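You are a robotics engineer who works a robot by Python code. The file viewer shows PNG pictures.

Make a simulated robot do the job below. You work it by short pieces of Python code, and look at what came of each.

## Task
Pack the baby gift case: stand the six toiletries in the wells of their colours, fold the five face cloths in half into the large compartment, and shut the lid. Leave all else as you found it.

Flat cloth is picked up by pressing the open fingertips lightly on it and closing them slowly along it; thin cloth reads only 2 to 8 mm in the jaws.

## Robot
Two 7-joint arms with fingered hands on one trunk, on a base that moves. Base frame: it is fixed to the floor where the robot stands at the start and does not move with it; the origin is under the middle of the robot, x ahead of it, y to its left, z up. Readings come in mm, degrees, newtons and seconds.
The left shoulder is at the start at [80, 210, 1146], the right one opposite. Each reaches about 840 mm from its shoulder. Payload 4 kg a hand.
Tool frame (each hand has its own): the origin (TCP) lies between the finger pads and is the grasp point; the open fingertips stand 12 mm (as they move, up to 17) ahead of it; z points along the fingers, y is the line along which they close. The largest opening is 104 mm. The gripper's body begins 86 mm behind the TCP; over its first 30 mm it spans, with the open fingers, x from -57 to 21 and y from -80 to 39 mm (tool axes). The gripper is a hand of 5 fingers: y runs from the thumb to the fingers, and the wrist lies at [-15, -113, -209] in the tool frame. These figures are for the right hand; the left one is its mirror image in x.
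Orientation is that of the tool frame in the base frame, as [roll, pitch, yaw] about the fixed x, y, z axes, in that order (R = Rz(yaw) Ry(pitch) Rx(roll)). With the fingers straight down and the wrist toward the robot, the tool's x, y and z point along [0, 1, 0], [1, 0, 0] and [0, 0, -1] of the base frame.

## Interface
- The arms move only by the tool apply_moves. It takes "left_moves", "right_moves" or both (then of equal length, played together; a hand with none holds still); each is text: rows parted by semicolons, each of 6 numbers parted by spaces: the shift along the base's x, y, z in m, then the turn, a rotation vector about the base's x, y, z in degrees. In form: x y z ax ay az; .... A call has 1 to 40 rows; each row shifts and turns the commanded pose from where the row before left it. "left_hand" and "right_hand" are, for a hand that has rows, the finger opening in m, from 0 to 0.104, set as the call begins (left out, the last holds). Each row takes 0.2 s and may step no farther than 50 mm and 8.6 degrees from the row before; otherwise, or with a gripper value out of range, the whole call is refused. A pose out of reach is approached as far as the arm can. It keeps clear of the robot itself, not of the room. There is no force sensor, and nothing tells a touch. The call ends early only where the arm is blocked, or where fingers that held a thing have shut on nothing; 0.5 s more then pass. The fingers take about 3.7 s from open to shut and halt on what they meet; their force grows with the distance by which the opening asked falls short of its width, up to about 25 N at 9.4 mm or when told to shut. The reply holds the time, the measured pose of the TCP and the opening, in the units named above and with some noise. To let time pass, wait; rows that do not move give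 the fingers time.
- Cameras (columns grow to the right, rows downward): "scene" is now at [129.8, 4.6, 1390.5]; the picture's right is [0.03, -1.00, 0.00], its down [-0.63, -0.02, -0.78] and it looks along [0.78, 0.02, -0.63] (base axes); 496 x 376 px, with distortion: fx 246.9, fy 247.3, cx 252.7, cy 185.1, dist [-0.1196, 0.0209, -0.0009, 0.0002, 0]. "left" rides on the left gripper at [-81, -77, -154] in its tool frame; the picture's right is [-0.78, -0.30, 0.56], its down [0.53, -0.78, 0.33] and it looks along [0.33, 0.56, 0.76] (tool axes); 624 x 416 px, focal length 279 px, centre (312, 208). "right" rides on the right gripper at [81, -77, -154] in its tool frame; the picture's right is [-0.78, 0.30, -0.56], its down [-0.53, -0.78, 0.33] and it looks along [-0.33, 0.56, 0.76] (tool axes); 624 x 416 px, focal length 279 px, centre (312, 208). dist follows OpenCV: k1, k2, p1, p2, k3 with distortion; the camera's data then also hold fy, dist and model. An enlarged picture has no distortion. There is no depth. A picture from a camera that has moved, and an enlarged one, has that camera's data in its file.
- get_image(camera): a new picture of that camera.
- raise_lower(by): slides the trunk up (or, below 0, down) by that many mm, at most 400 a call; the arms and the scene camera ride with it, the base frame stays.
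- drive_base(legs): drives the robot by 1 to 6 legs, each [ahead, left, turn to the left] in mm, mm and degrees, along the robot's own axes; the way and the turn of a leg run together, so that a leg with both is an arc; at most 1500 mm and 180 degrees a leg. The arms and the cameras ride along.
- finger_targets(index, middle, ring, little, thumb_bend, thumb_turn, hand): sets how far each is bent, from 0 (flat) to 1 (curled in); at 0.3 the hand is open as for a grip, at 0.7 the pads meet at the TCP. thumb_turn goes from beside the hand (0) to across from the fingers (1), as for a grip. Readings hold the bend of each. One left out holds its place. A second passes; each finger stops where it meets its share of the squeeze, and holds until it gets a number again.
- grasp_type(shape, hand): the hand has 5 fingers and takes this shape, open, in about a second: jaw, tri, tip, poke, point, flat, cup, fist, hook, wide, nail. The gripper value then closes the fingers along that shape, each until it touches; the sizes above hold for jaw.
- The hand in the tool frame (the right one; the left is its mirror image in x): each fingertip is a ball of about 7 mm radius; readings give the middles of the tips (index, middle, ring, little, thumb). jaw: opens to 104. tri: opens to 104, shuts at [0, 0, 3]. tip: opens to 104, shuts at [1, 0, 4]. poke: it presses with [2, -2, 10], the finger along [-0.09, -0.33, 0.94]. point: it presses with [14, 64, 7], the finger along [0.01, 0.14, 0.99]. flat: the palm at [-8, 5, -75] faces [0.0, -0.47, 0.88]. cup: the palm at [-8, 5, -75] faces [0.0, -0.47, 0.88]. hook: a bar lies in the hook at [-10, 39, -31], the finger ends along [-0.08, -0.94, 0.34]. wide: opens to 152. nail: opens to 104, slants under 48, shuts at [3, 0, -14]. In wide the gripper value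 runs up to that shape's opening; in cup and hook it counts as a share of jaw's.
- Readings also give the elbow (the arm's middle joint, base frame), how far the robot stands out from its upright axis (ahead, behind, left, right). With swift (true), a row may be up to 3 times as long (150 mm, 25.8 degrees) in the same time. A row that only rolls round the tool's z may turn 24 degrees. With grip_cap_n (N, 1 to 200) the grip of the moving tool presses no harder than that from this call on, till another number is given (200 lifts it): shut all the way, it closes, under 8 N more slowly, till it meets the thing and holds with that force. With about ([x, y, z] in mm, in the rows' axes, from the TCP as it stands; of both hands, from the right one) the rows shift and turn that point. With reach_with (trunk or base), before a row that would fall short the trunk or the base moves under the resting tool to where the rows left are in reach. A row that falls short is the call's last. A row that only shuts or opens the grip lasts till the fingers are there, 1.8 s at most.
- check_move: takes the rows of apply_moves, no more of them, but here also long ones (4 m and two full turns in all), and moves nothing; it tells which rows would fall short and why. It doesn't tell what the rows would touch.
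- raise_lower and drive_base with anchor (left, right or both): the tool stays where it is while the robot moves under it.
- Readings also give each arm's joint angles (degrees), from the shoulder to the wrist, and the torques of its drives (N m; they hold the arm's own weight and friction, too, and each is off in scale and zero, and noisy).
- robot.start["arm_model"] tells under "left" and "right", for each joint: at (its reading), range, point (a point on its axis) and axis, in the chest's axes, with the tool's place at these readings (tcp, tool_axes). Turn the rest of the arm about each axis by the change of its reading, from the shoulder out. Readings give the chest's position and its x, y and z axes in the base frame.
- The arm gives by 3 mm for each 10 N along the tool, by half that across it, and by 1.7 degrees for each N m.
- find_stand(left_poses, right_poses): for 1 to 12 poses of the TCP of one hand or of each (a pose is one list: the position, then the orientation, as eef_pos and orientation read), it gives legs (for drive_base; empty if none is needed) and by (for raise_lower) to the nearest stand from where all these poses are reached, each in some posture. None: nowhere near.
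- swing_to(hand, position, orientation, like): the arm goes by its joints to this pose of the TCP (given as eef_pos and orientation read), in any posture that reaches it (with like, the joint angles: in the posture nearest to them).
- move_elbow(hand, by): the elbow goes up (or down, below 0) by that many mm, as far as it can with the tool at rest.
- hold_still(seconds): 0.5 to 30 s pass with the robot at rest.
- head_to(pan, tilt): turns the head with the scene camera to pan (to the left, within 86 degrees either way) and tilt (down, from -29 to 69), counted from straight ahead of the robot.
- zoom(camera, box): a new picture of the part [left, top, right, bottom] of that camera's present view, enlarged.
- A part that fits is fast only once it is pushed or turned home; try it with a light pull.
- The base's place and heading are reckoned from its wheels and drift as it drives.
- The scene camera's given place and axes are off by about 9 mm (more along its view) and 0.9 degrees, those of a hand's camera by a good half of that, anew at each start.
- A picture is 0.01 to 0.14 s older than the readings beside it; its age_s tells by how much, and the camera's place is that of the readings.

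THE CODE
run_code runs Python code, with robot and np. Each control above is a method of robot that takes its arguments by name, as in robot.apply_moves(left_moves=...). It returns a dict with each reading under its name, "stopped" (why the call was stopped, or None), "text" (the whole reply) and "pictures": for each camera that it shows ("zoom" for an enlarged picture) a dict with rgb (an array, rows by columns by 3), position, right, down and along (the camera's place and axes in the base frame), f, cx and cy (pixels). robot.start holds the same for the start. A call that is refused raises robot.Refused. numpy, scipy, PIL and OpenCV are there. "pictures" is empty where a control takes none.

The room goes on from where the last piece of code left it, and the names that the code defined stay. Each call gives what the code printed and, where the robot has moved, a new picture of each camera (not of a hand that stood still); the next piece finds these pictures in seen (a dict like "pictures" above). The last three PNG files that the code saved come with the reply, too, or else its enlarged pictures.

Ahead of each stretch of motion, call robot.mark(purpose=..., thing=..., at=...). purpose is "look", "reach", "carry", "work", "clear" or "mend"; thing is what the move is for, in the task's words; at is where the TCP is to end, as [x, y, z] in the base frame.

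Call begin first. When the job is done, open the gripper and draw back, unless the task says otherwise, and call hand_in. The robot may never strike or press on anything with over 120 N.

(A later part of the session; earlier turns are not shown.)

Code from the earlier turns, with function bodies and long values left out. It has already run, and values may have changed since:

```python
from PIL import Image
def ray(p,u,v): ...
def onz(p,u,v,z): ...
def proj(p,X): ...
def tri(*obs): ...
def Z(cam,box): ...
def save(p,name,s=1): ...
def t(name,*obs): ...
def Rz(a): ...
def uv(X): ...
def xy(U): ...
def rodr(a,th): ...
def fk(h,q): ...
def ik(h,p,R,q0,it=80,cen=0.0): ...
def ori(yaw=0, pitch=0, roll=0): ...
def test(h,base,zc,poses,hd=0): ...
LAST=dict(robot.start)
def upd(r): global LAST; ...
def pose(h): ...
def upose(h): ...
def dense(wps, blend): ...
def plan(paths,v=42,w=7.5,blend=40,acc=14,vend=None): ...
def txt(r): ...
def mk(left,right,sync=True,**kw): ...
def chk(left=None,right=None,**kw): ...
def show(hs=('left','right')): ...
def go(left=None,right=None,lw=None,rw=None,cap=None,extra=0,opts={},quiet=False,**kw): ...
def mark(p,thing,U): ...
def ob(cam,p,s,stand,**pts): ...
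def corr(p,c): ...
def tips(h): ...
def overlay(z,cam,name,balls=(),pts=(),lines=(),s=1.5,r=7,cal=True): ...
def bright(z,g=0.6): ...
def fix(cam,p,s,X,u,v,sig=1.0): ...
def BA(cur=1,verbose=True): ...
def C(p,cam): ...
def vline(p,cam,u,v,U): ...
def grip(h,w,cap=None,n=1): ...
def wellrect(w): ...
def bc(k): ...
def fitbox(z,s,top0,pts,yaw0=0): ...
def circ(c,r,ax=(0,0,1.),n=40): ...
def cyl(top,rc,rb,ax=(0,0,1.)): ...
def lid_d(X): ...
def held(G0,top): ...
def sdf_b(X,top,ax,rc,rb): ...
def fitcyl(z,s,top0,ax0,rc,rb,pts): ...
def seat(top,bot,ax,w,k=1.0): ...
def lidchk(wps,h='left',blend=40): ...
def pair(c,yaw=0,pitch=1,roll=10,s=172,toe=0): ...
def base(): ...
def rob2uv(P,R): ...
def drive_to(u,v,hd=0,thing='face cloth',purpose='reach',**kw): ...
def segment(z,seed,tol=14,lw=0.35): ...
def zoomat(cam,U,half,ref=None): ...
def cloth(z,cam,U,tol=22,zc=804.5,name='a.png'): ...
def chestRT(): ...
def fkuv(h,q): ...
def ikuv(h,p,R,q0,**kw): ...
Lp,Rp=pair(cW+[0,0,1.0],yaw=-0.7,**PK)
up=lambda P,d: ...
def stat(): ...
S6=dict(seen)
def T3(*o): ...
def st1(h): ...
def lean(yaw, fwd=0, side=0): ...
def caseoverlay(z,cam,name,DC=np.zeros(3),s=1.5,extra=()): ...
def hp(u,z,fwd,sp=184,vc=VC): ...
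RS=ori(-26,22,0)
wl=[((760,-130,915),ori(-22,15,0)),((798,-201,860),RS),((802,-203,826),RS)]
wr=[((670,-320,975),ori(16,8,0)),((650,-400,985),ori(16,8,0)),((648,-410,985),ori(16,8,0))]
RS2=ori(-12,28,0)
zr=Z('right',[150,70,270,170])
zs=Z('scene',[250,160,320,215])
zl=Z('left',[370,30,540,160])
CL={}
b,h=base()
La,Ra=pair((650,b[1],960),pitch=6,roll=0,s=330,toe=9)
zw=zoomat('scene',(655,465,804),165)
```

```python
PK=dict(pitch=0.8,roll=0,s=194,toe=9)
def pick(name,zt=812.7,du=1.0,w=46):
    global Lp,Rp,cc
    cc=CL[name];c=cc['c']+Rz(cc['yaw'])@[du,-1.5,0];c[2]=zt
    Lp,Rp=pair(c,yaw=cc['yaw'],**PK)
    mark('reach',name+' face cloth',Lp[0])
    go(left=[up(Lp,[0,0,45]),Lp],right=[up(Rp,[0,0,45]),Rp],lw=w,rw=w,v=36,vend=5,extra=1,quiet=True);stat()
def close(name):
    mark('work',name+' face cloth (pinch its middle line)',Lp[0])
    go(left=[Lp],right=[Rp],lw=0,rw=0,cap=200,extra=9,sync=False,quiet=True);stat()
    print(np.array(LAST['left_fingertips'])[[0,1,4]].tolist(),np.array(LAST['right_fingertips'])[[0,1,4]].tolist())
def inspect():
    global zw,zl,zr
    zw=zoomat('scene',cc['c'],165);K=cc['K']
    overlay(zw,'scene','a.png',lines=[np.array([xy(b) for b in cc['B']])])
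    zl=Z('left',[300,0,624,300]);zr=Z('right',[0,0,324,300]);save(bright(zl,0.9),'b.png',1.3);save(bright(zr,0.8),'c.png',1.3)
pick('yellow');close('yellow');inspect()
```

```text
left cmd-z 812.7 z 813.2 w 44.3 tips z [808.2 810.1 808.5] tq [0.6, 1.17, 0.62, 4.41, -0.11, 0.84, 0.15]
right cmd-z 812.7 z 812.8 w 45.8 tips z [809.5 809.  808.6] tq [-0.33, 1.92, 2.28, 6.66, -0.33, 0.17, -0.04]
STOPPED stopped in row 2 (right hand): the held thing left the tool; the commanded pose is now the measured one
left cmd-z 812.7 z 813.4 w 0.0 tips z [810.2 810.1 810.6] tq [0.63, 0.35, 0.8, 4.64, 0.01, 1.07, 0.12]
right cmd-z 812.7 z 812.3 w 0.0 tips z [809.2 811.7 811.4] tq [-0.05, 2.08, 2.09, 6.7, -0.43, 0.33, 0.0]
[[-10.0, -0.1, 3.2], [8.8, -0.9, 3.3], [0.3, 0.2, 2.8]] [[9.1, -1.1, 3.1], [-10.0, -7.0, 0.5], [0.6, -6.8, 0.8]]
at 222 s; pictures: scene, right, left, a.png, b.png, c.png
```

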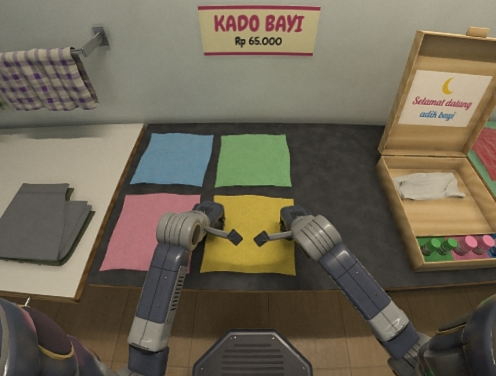

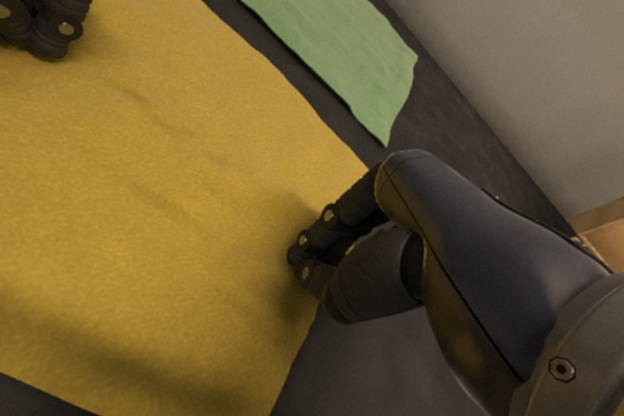

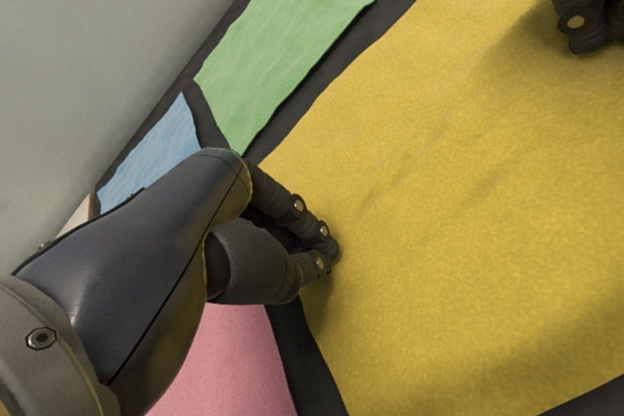

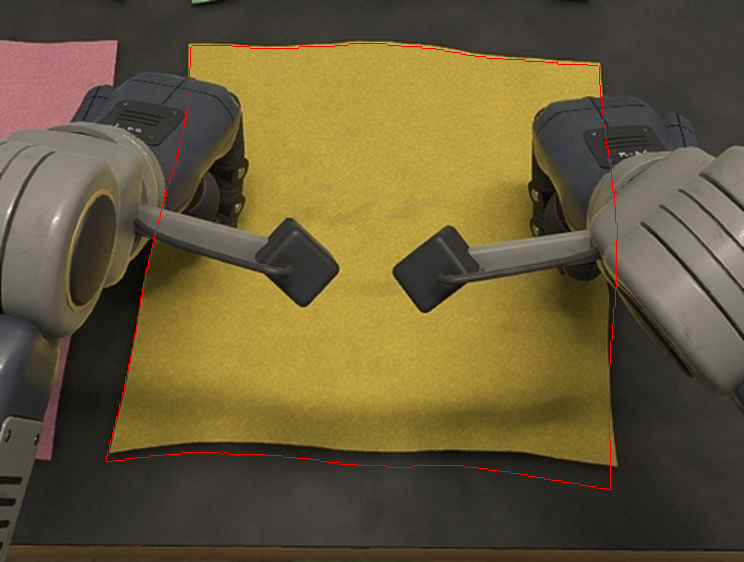

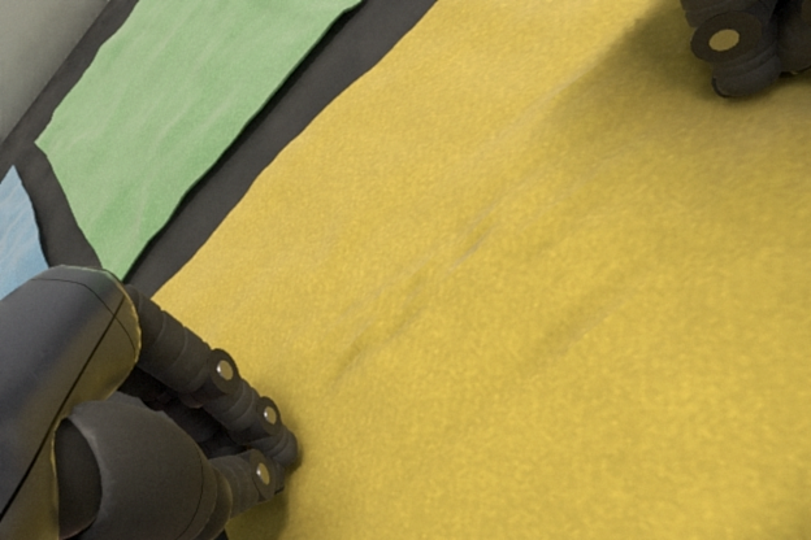

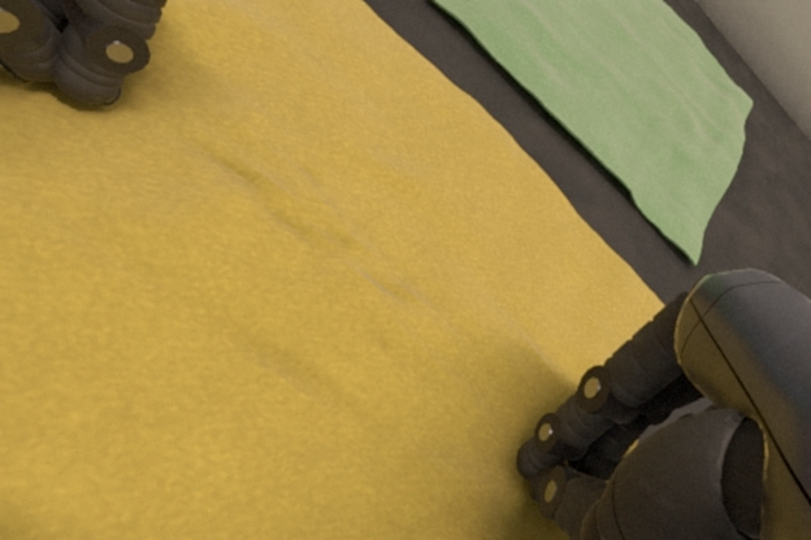

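```python
PK=dict(pitch=0.4,roll=0,s=194,toe=9)
c=cc['c']+Rz(cc['yaw'])@[4.5,-1.5,0];c[2]=809.3
Lp,Rp=pair(c,yaw=cc['yaw']+0.8,**PK)
mark('mend','yellow face cloth (pinch again, pressing harder)',Lp[0])
go(left=[up(Lp,[0,0,9])],right=[up(Rp,[0,0,9])],lw=50,rw=50,v=5,acc=3,extra=7,quiet=True);stat()
zw=zoomat('scene',cc['c'],165);overlay(zw,'scene','x.png',lines=[np.array([xy(b) for b in cc['B']])])
go(left=[Lp],right=[Rp],v=4,acc=3,extra=1,quiet=True);stat()
close('yellow');inspect()
```

```text
left cmd-z 818.3 z 818.3 w 50.2 tips z [814.4 815.5 815.4] tq [0.77, 0.97, 1.0, 4.43, -0.05, 1.02, 0.08]
right cmd-z 818.3 z 818.1 w 49.6 tips z [814.5 814.9 814.9] tq [0.14, 1.9, 2.07, 6.55, -0.39, 0.36, 0.01]
left cmd-z 809.3 z 812.5 w 50.2 tips z [808.7 809.8 808.9] tq [0.6, 0.59, 1.4, 2.1, -0.26, -0.14, -0.03]
right cmd-z 809.3 z 812.0 w 50.5 tips z [808.2 808.6 810.5] tq [0.62, 2.46, 1.33, 4.54, -0.14, -0.25, 0.03]
STOPPED stopped in row 3 (left hand): the held thing left the tool; the commanded pose is now the measured one
left cmd-z 809.3 z 813.8 w 0.0 tips z [810.4 809.1 809.3] tq [-0.21, -0.01, 0.71, 2.67, 0.09, -0.45, 0.09]
right cmd-z 809.3 z 812.4 w 1.1 tips z [809.2 808.4 811. ] tq [0.46, 2.07, 1.26, 5.39, -0.13, -0.23, 0.03]
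[[-8.7, 2.0, 3.4], [8.0, 4.9, 4.8], [1.6, -4.0, 4.5]] [[8.5, 5.1, 3.3], [-8.6, 2.0, 4.0], [1.3, -10.8, 1.3]]
at 231 s; pictures: scene, right, left, a.png, b.png, c.png
```

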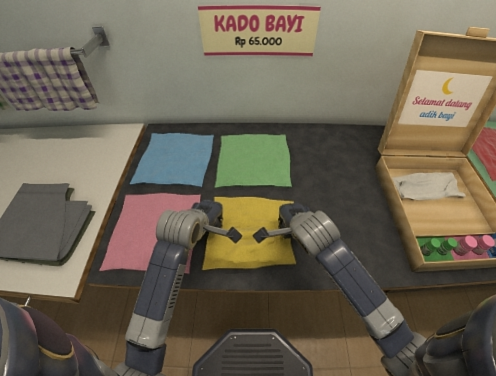

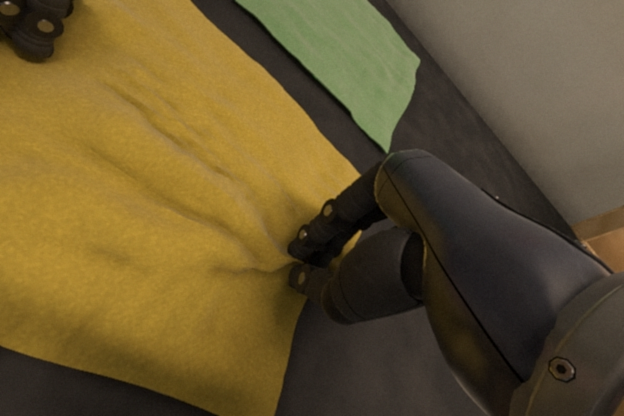

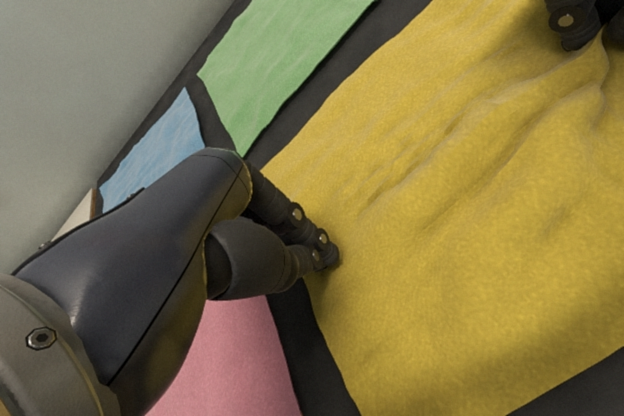

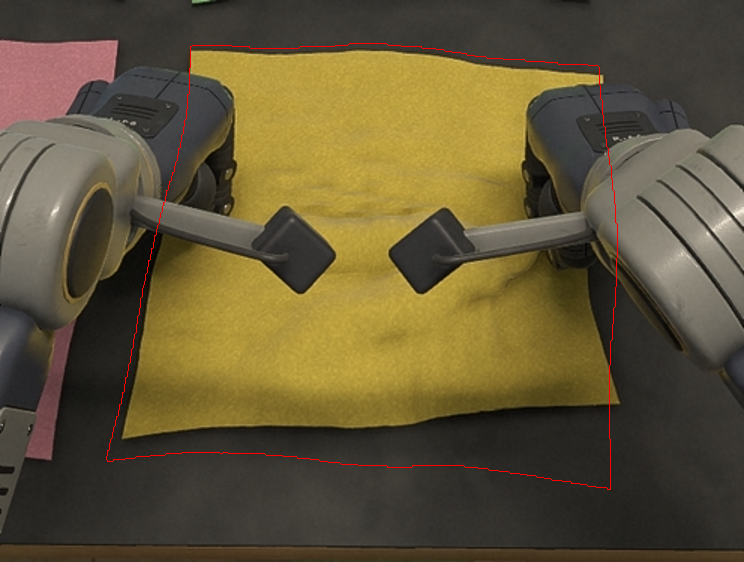

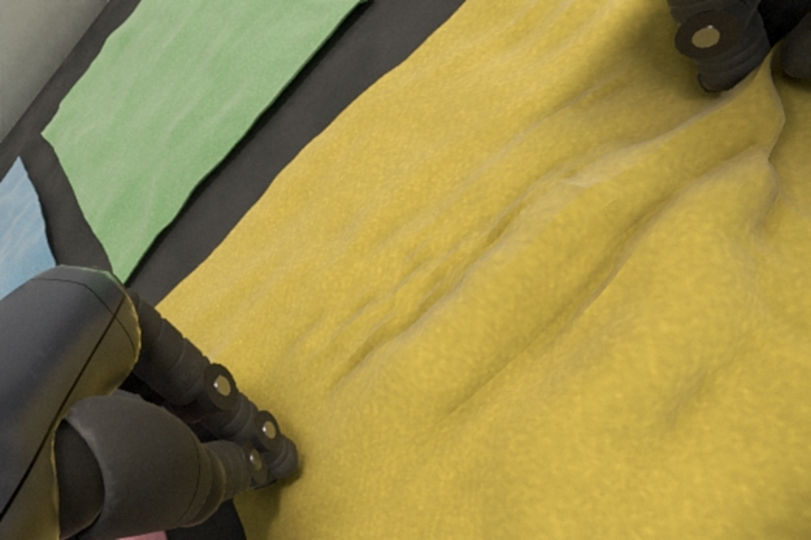

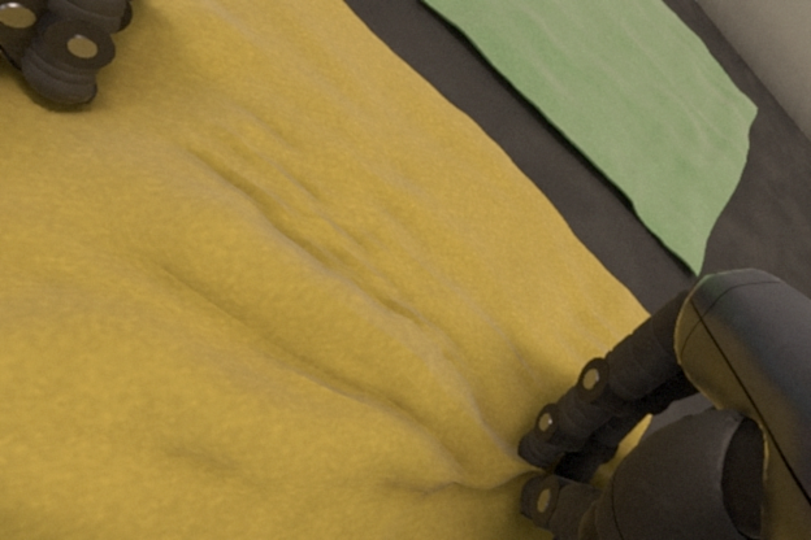

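```python
Image.open('x.png').save('a.png')
z1=Z('right',[0,0,120,90]);save(bright(z1,0.7),'b.png',1.3)
z2=Z('left',[504,0,624,110]);save(bright(z2,0.7),'c.png',1.3)
```

```text
at 234 s; pictures: a.png, b.png, c.png
```

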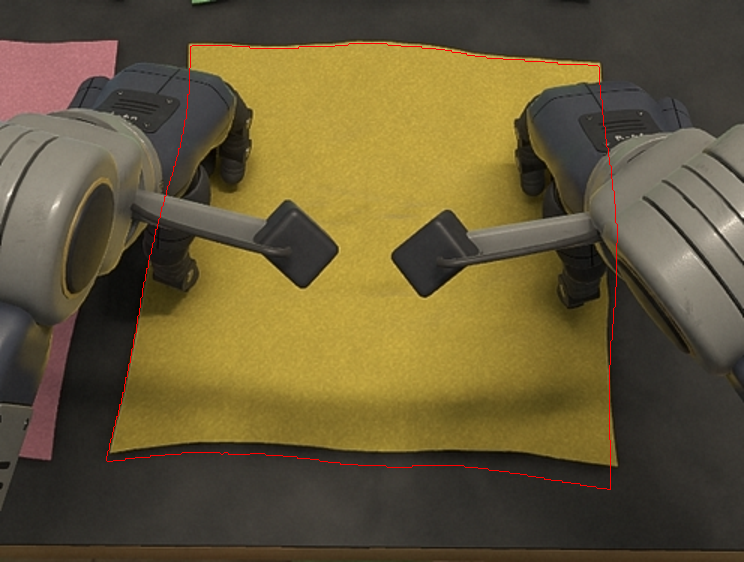

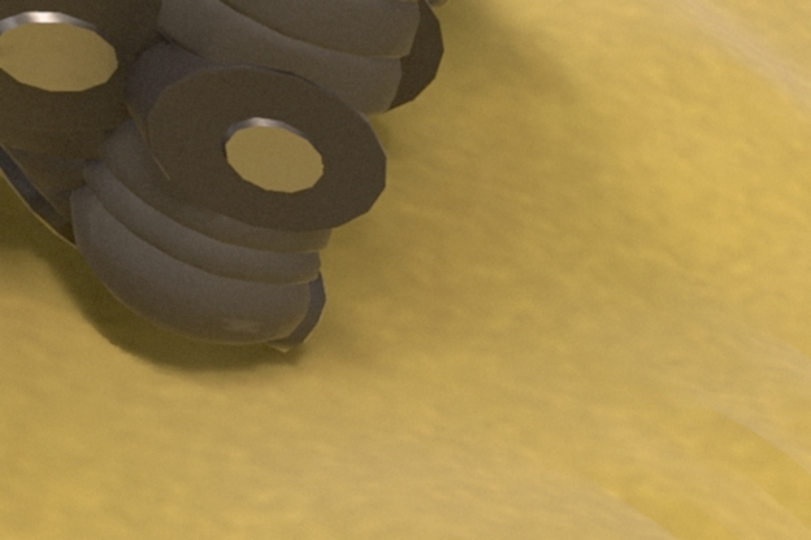

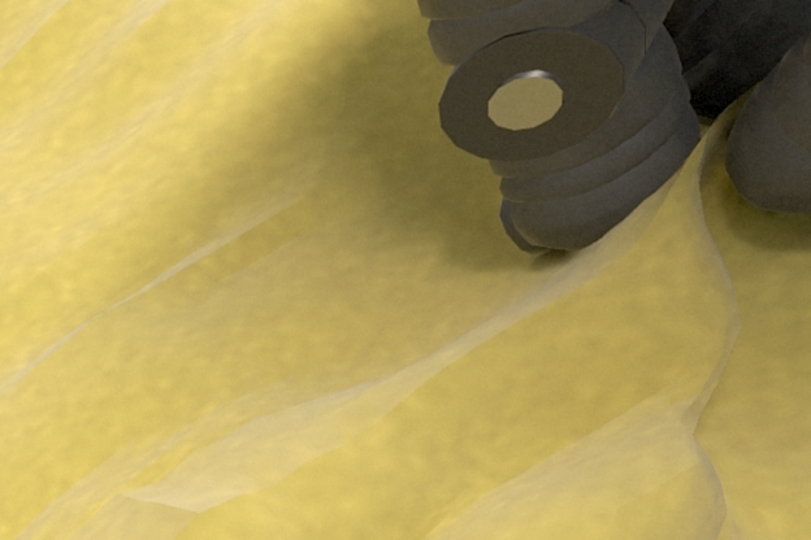

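```python
mark('work','yellow face cloth (test the hold)',Lp[0]+[0,0,28])
go(left=[up(Lp,[0,0,30])],right=[up(Rp,[0,0,30])],v=7,acc=4,extra=2,quiet=True);stat()
print(np.array(LAST['left_fingertips'])[[0,1,4]].tolist(),np.array(LAST['right_fingertips'])[[0,1,4]].tolist())
inspect()
```

```text
left cmd-z 839.3 z 836.8 w 0.0 tips z [832.6 832.9 834.7] tq [0.7, 1.28, 1.67, 4.14, -0.12, 1.04, 0.06]
right cmd-z 839.3 z 838.5 w 0.0 tips z [834.1 834.6 834.9] tq [0.22, 2.45, 1.78, 6.28, -0.36, 0.4, 0.03]
[[-9.7, 2.8, 4.2], [9.0, 4.4, 3.9], [0.2, -3.7, 2.1]] [[8.7, 2.6, 4.4], [-8.3, 0.3, 3.9], [0.9, -12.3, 3.6]]
at 236 s; pictures: scene, right, left, a.png, b.png, c.png
```

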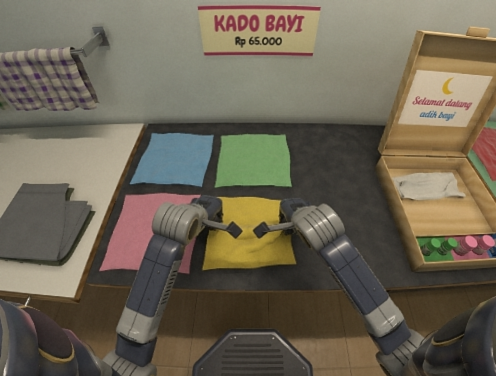

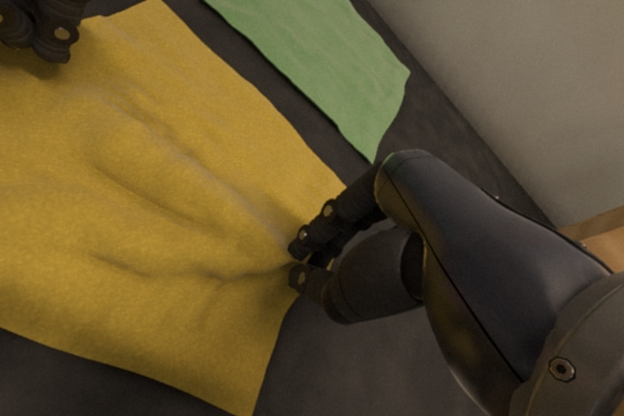

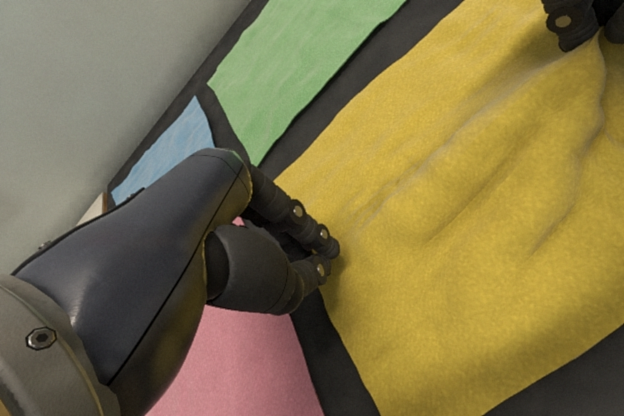

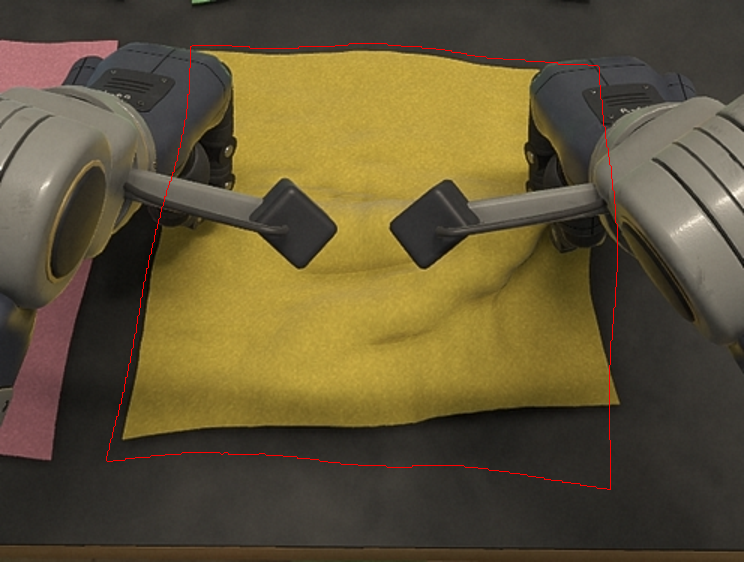

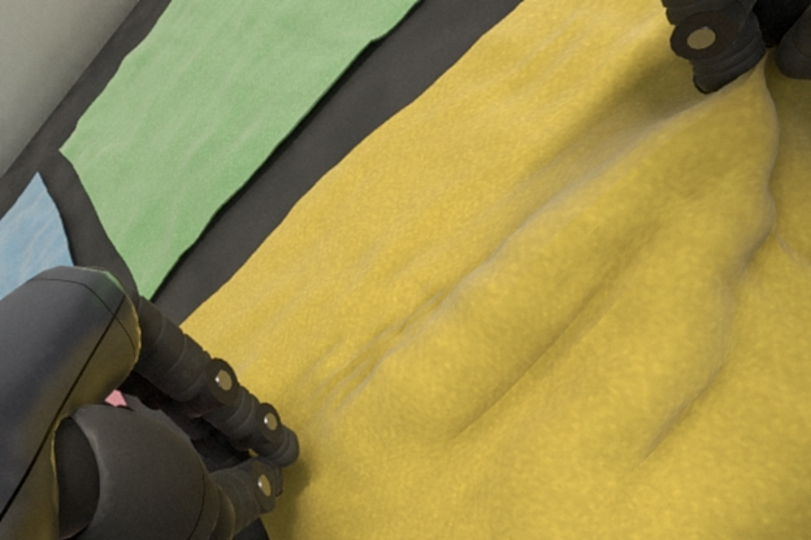

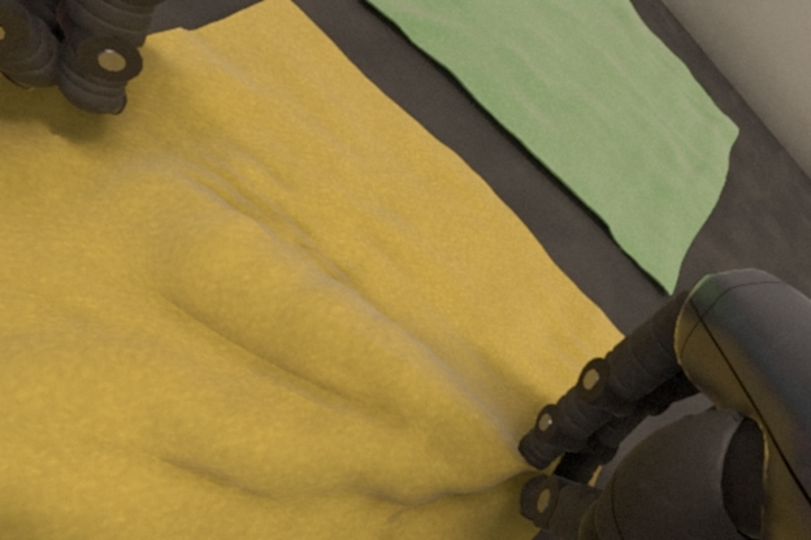

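```python
PK=dict(pitch=0.8,roll=0,s=190,toe=11)
c=cc['c']+Rz(cc['yaw'])@[11.5,-1.5,0];c[2]=811.0
Lp,Rp=pair(c,yaw=cc['yaw']+4.0,**PK)
mark('mend','yellow face cloth (pinch again with a wide stroke)',Lp[0])
go(left=[up(Lp,[0,0,13])],right=[up(Rp,[0,0,13])],lw=96,rw=96,v=3,acc=3,extra=11,quiet=True);stat()
zw=zoomat('scene',cc['c'],165);overlay(zw,'scene','x.png',lines=[np.array([xy(b) for b in cc['B']])])
go(left=[Lp],right=[Rp],v=5,acc=3,extra=1,quiet=True);stat()
z1=Z('right',[0,0,200,150]);save(bright(z1,0.7),'b.png',1.3)
z2=Z('left',[424,0,624,150]);save(bright(z2,0.7),'c.png',1.3)
```

```text
left cmd-z 824.0 z 824.3 w 94.8 tips z [820.3 821.1 822.2] tq [0.53, 1.25, 1.31, 4.4, -0.11, 1.0, 0.08]
right cmd-z 824.0 z 823.4 w 95.6 tips z [819.8 821.1 819.2] tq [0.21, 2.86, 2.09, 6.78, -0.32, 0.41, 0.01]
left cmd-z 811.0 z 811.9 w 94.6 tips z [807.7 808.8 808.7] tq [0.84, 1.07, 0.84, 3.34, -0.14, 0.75, 0.11]
right cmd-z 811.0 z 811.9 w 95.6 tips z [807.7 809.1 808.1] tq [-0.38, 2.89, 2.0, 5.68, -0.06, -0.05, -0.05]
at 242 s; pictures: scene, right, left, x.png, b.png, c.png
```

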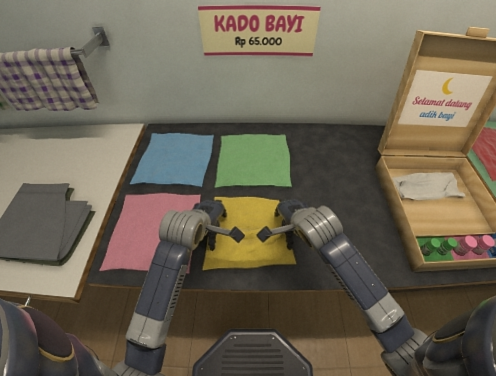

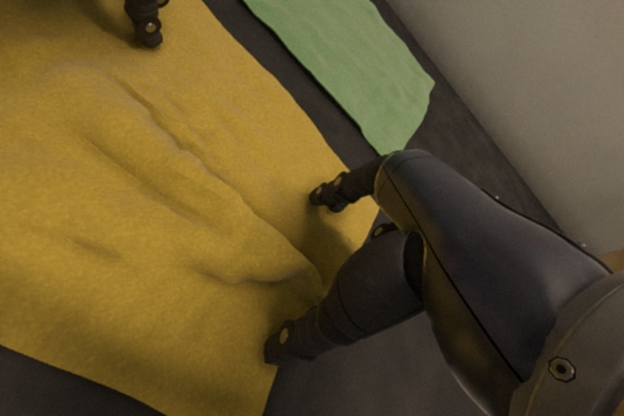

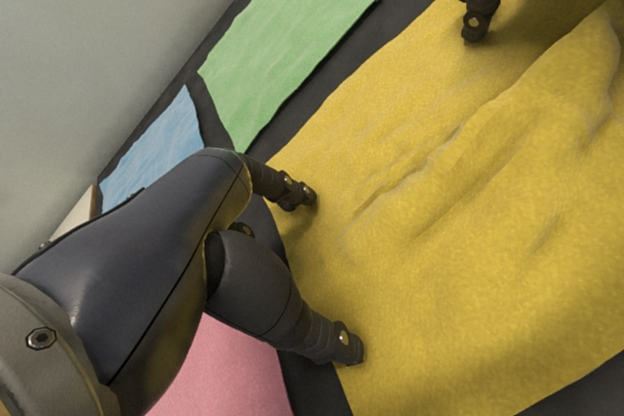

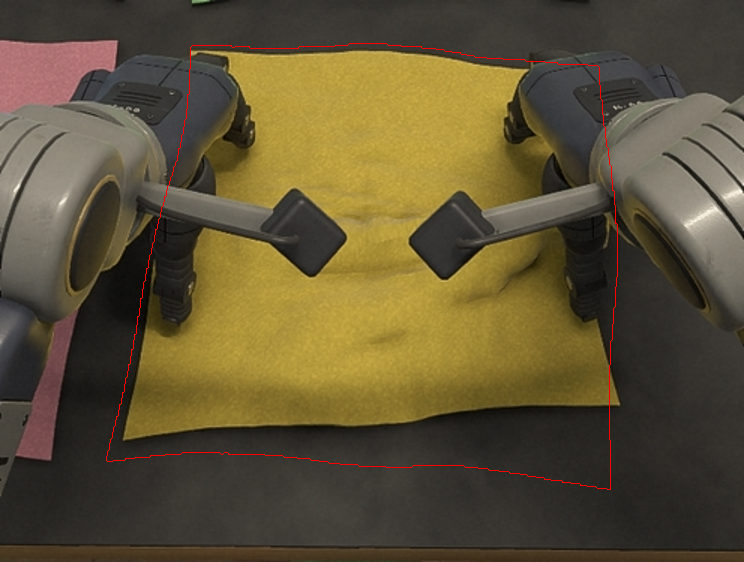

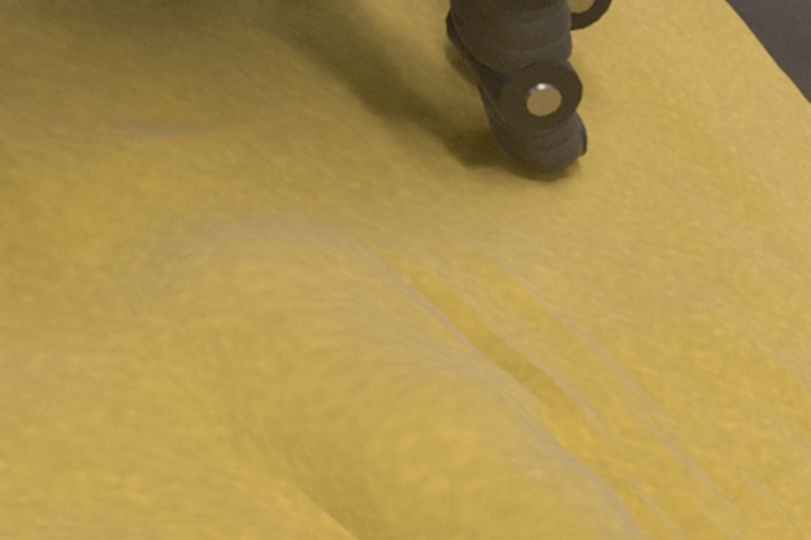

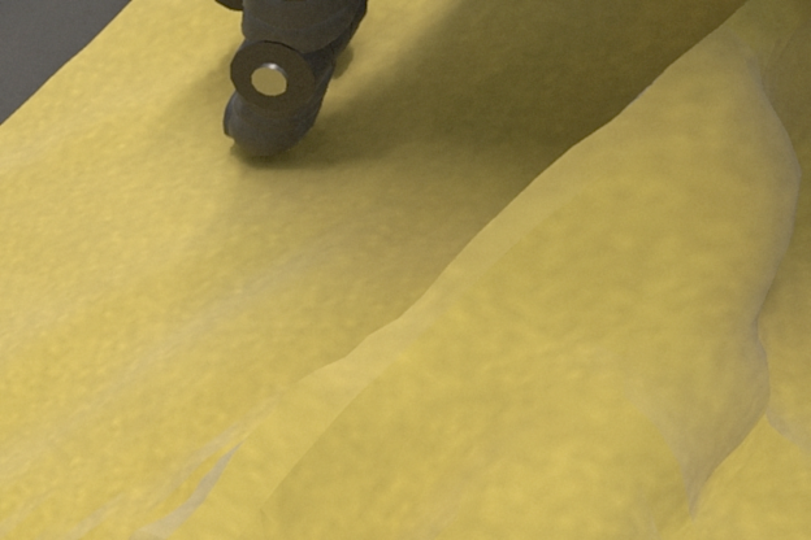

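```python
Lp,Rp=up(Lp,[0,0,-0.5]),up(Rp,[0,0,-0.5])
mark('work','yellow face cloth (pinch its middle line)',Lp[0])
go(left=[Lp],right=[Rp],lw=50,rw=50,cap=200,extra=8,sync=False,quiet=True);stat()
inspect()
```

```text
STOPPED stopped in row 2 (right hand): the held thing left the tool; the commanded pose is now the measured one
left cmd-z 810.5 z 812.2 w 21.3 tips z [809.6 809.1 811.5] tq [0.68, 0.86, 1.16, 3.29, -0.1, -0.11, -0.01]
right cmd-z 810.5 z 812.5 w 53.4 tips z [808.3 808.6 809.6] tq [0.54, 2.83, 1.46, 6.02, -0.17, -0.03, -0.03]
at 245 s; pictures: scene, right, left, a.png, b.png, c.png
```

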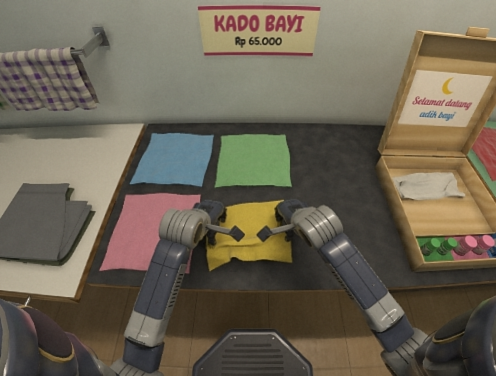

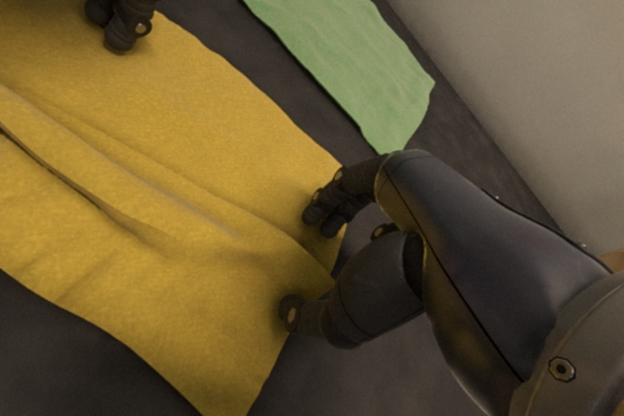

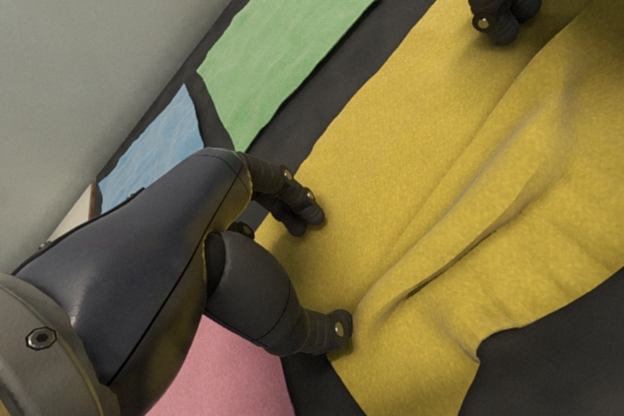

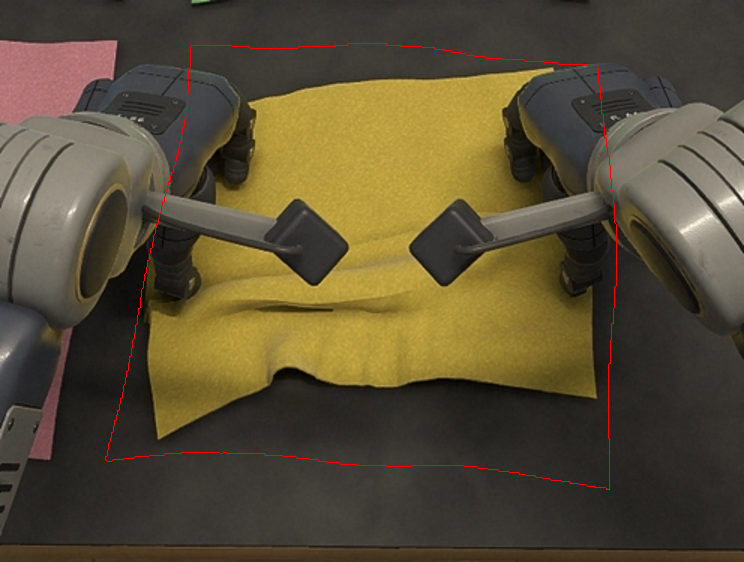

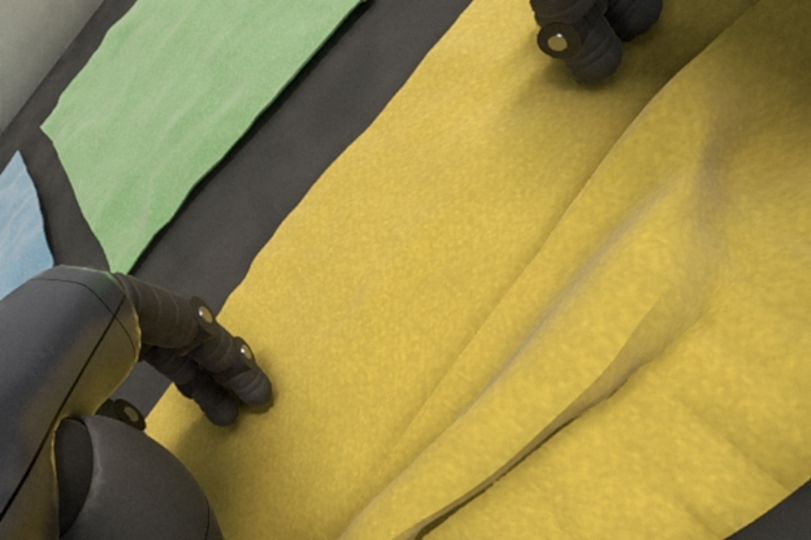

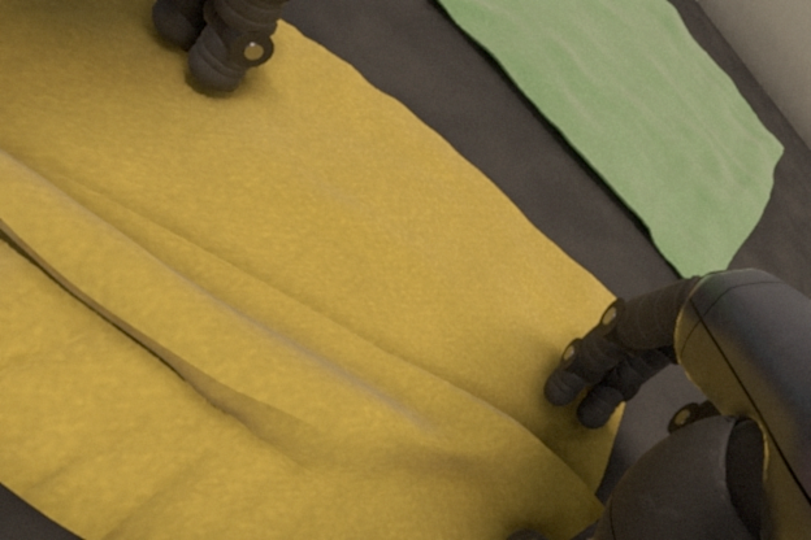

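```python
mark('mend','yellow face cloth (set the hands on its middle again)',Lp[0]+[-25,0,0])
go(left=[up(Lp,[-6,2,45])],right=[up(Rp,[2,-2,45])],v=14,acc=7,quiet=True);stat()
L1,R1=up(Lp,[-25,4,50]),up(Rp,[4,-2,50])
go(left=[L1],right=[R1],lw=100,rw=100,v=4,acc=4,extra=4,quiet=True);stat()
zw=zoomat('scene',cc['c'],165);overlay(zw,'scene','a.png',lines=[np.array([xy(b) for b in cc['B']])],s=2)
```

```text
left cmd-z 855.5 z 854.4 w 48.8 tips z [851.2 851.  851.1] tq [0.11, 2.35, 1.8, 4.04, -0.05, 0.88, 0.14]
right cmd-z 855.5 z 855.8 w 50.2 tips z [852.4 852.1 852.2] tq [0.33, 3.97, 2.02, 6.0, -0.32, 0.48, 0.01]
left cmd-z 860.5 z 860.7 w 97.5 tips z [858.4 857.1 858.3] tq [0.71, 0.95, 0.77, 4.0, -0.04, 1.03, 0.1]
right cmd-z 860.5 z 860.3 w 99.6 tips z [858.2 856.6 857. ] tq [0.19, 4.3, 2.27, 6.28, -0.35, 0.42, -0.01]
at 249 s; pictures: scene, right, left, a.png
```

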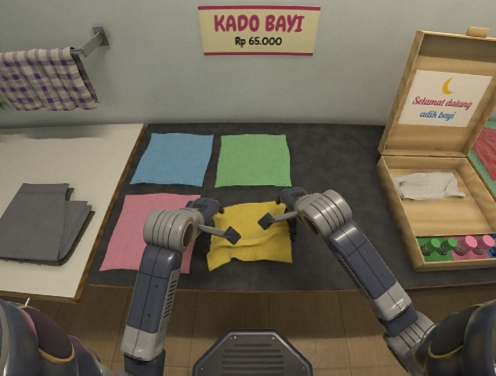

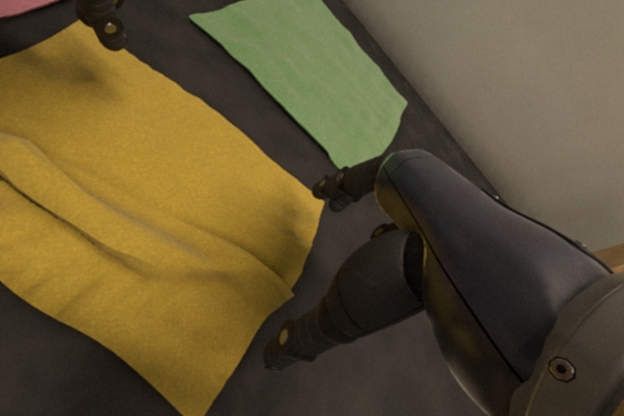

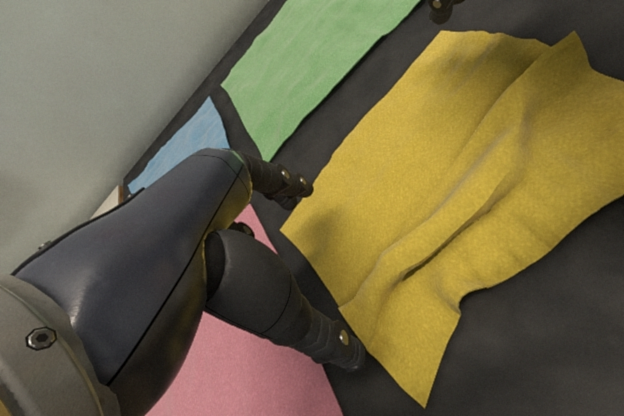

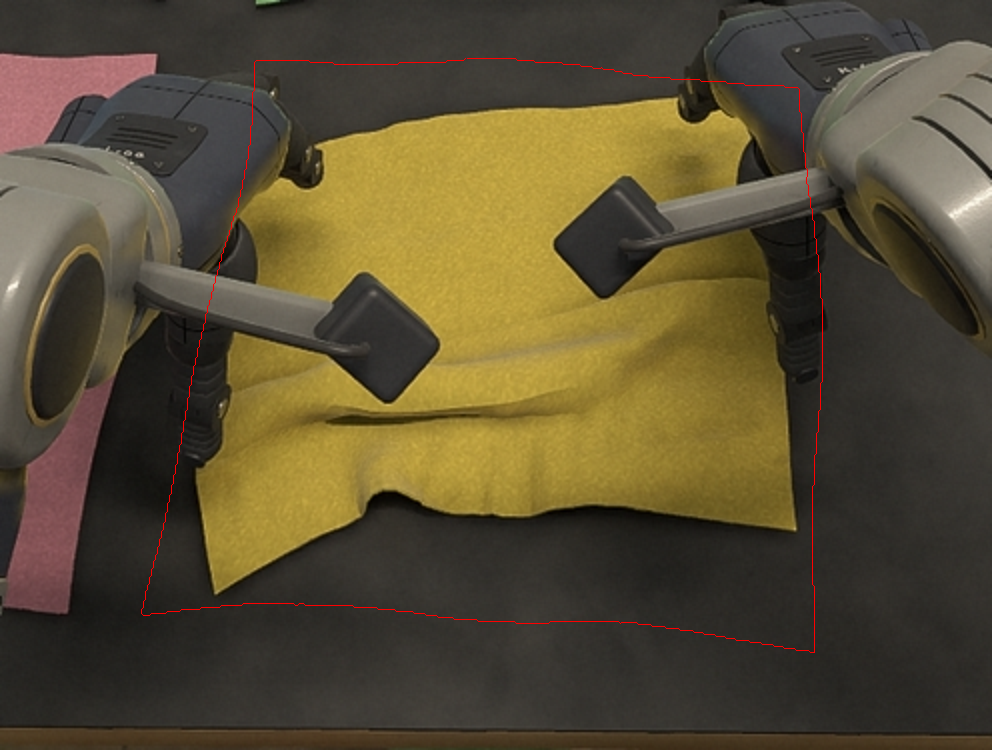

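```python
sl,sr=seen['left'],seen['right']
g=lambda p,c,u,v,z=804:uv(onz(C(p,c),u,v,z))
FL=g(sl,'left',280,230);NL=g(sl,'left',424,408);FR=g(sl,'left',441,30);NR=g(zw,'scene',796/2,530/2)
print('FL',FL,'NL',NL,g(zw,'scene',216/2,595/2),'FR',FR,'NR',NR)
print('left edge',[g(sl,'left',u,v,z).round().tolist() for u,v,z in[(305,262,804),(335,303,804),(342,308,808),(360,340,804),(385,368,804)]])
print('right ridge',T3((sl,'left',1,574,30),(sr,'right',1,294,295)),'right edge',[g(sr,'right',u,v).round().tolist() for u,v in[(325,203),(310,250),(292,287),(268,316),(235,365)]])
print('mids',(FL+NL)/2,(FR+NR)/2);show()
zl=Z('left',[270,200,480,416]);zr=Z('left',[430,0,624,140]);save(zl,'a.png',1.5);save(zr,'b.png',1.5)
```

```text
FL [726.3 616.8 804. ] NL [542.9 583.5 804. ] [542.3 582.7 804. ] FR [769.  373.3 804. ] NR [566.9 365.3 804. ]
left edge [[677.0, 609.0, 804.0], [629.0, 602.0, 804.0], [621.0, 597.0, 808.0], [595.0, 598.0, 804.0], [572.0, 592.0, 804.0]]
right ridge (array([656.1, 365.7, 832.9]), [0.3, 0.3]) right edge [[768.0, 374.0, 804.0], [713.0, 361.0, 804.0], [674.0, 359.0, 804.0], [643.0, 364.0, 804.0], [604.0, 366.0, 804.0]]
mids [634.6 600.2 804. ] [667.9 369.3 804. ]
left uvz [637.5 573.9 860.7] z [0.02, -0.01, -1.0] y [0.98, -0.18, 0.02] w 97.5 q [52.0, -4.0, -67.0, 118.0, -6.0, -78.0, 3.0] elb [270. 670. 917.]
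right uvz [668.9 378.1 860.3] z [0.02, 0.0, -1.0] y [0.98, 0.2, 0.02] w 99.6 q [54.0, 21.0, -83.0, 112.0, 6.0, -79.0, 26.0] elb [350. 166. 934.]
at 249 s; pictures: a.png, b.png
```

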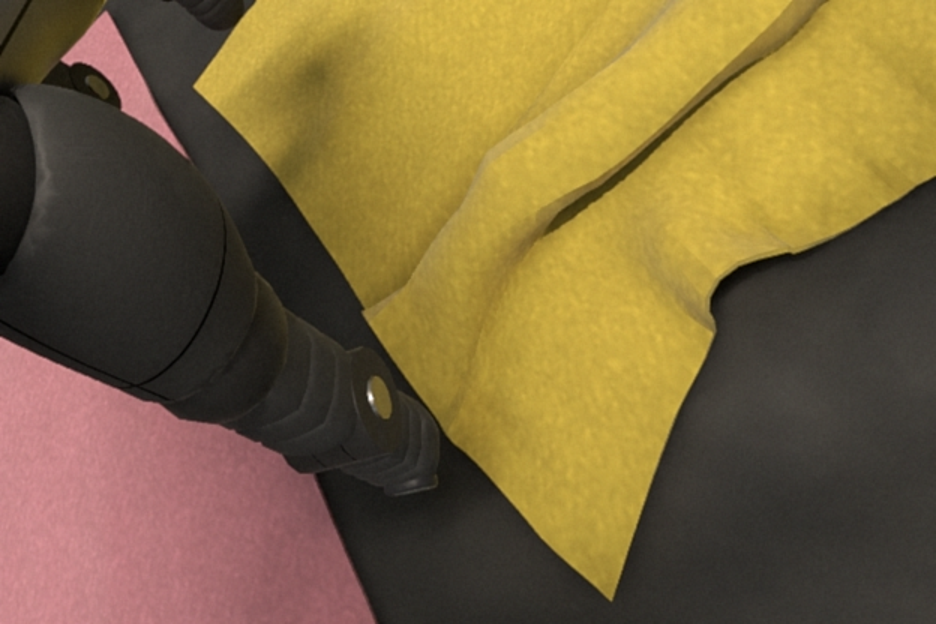

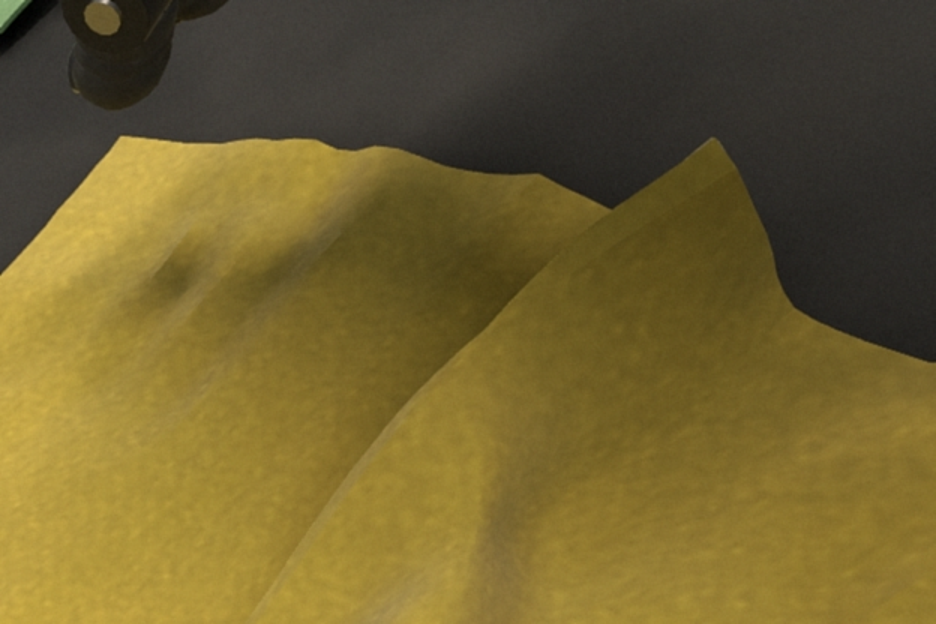

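```python
Lp=(np.array([634.5,571,810.7]),ori(-4,0.8,-2.5));Rp=(np.array([668.,392,810.7]),ori(14,0.8,2.5))
print('cam gap',np.linalg.norm(Lp[0]+Lp[1]@[-81,-77,-154]-Rp[0]-Rp[1]@[81,-77,-154]))
go(left=[up(Lp,[0,0,20]),Lp],right=[up(Rp,[0,0,20]),Rp],v=14,acc=7,vend=4,extra=1,quiet=True);stat()
def close(name,n=19):
    mark('work',name+' face cloth (pinch its middle line)',Lp[0])
    r=go(left=[Lp],right=[Rp],lw=0,rw=0,cap=200,extra=n,sync=False,quiet=True);stat()
    if max(LAST['left_width'],LAST['right_width'])>6:
        upd(robot.hold_still(seconds=1.5));stat()
    print(np.array(LAST['left_fingertips'])[[0,1,4]].tolist(),np.array(LAST['right_fingertips'])[[0,1,4]].tolist())
close('yellow');inspect()
```

```text
cam gap 61.92688544924134
left cmd-z 810.7 z 811.7 w 97.3 tips z [809.7 808.8 809.3] tq [0.61, -0.87, 0.05, 3.19, 0.01, 0.5, 0.02]
right cmd-z 810.7 z 811.8 w 99.6 tips z [809.9 807.5 808.7] tq [-0.02, 3.01, 1.65, 5.62, -0.14, 0.01, -0.02]
left cmd-z 810.7 z 812.6 w 2.7 tips z [810.2 813.3 811.5] tq [0.66, -1.6, 0.59, 2.72, -0.25, 0.02, -0.02]
right cmd-z 810.7 z 812.4 w 0.8 tips z [809.4 810.6 810.8] tq [0.65, 3.07, 1.98, 4.67, -0.43, -0.17, -0.04]
[[-8.8, -1.0, 2.7], [7.8, 2.8, -1.0], [0.5, -13.5, 0.8]] [[10.8, 0.1, 3.5], [-10.3, 0.4, 1.4], [0.1, -12.3, 1.4]]
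at 259 s; pictures: scene, right, left, a.png, b.png, c.png
```

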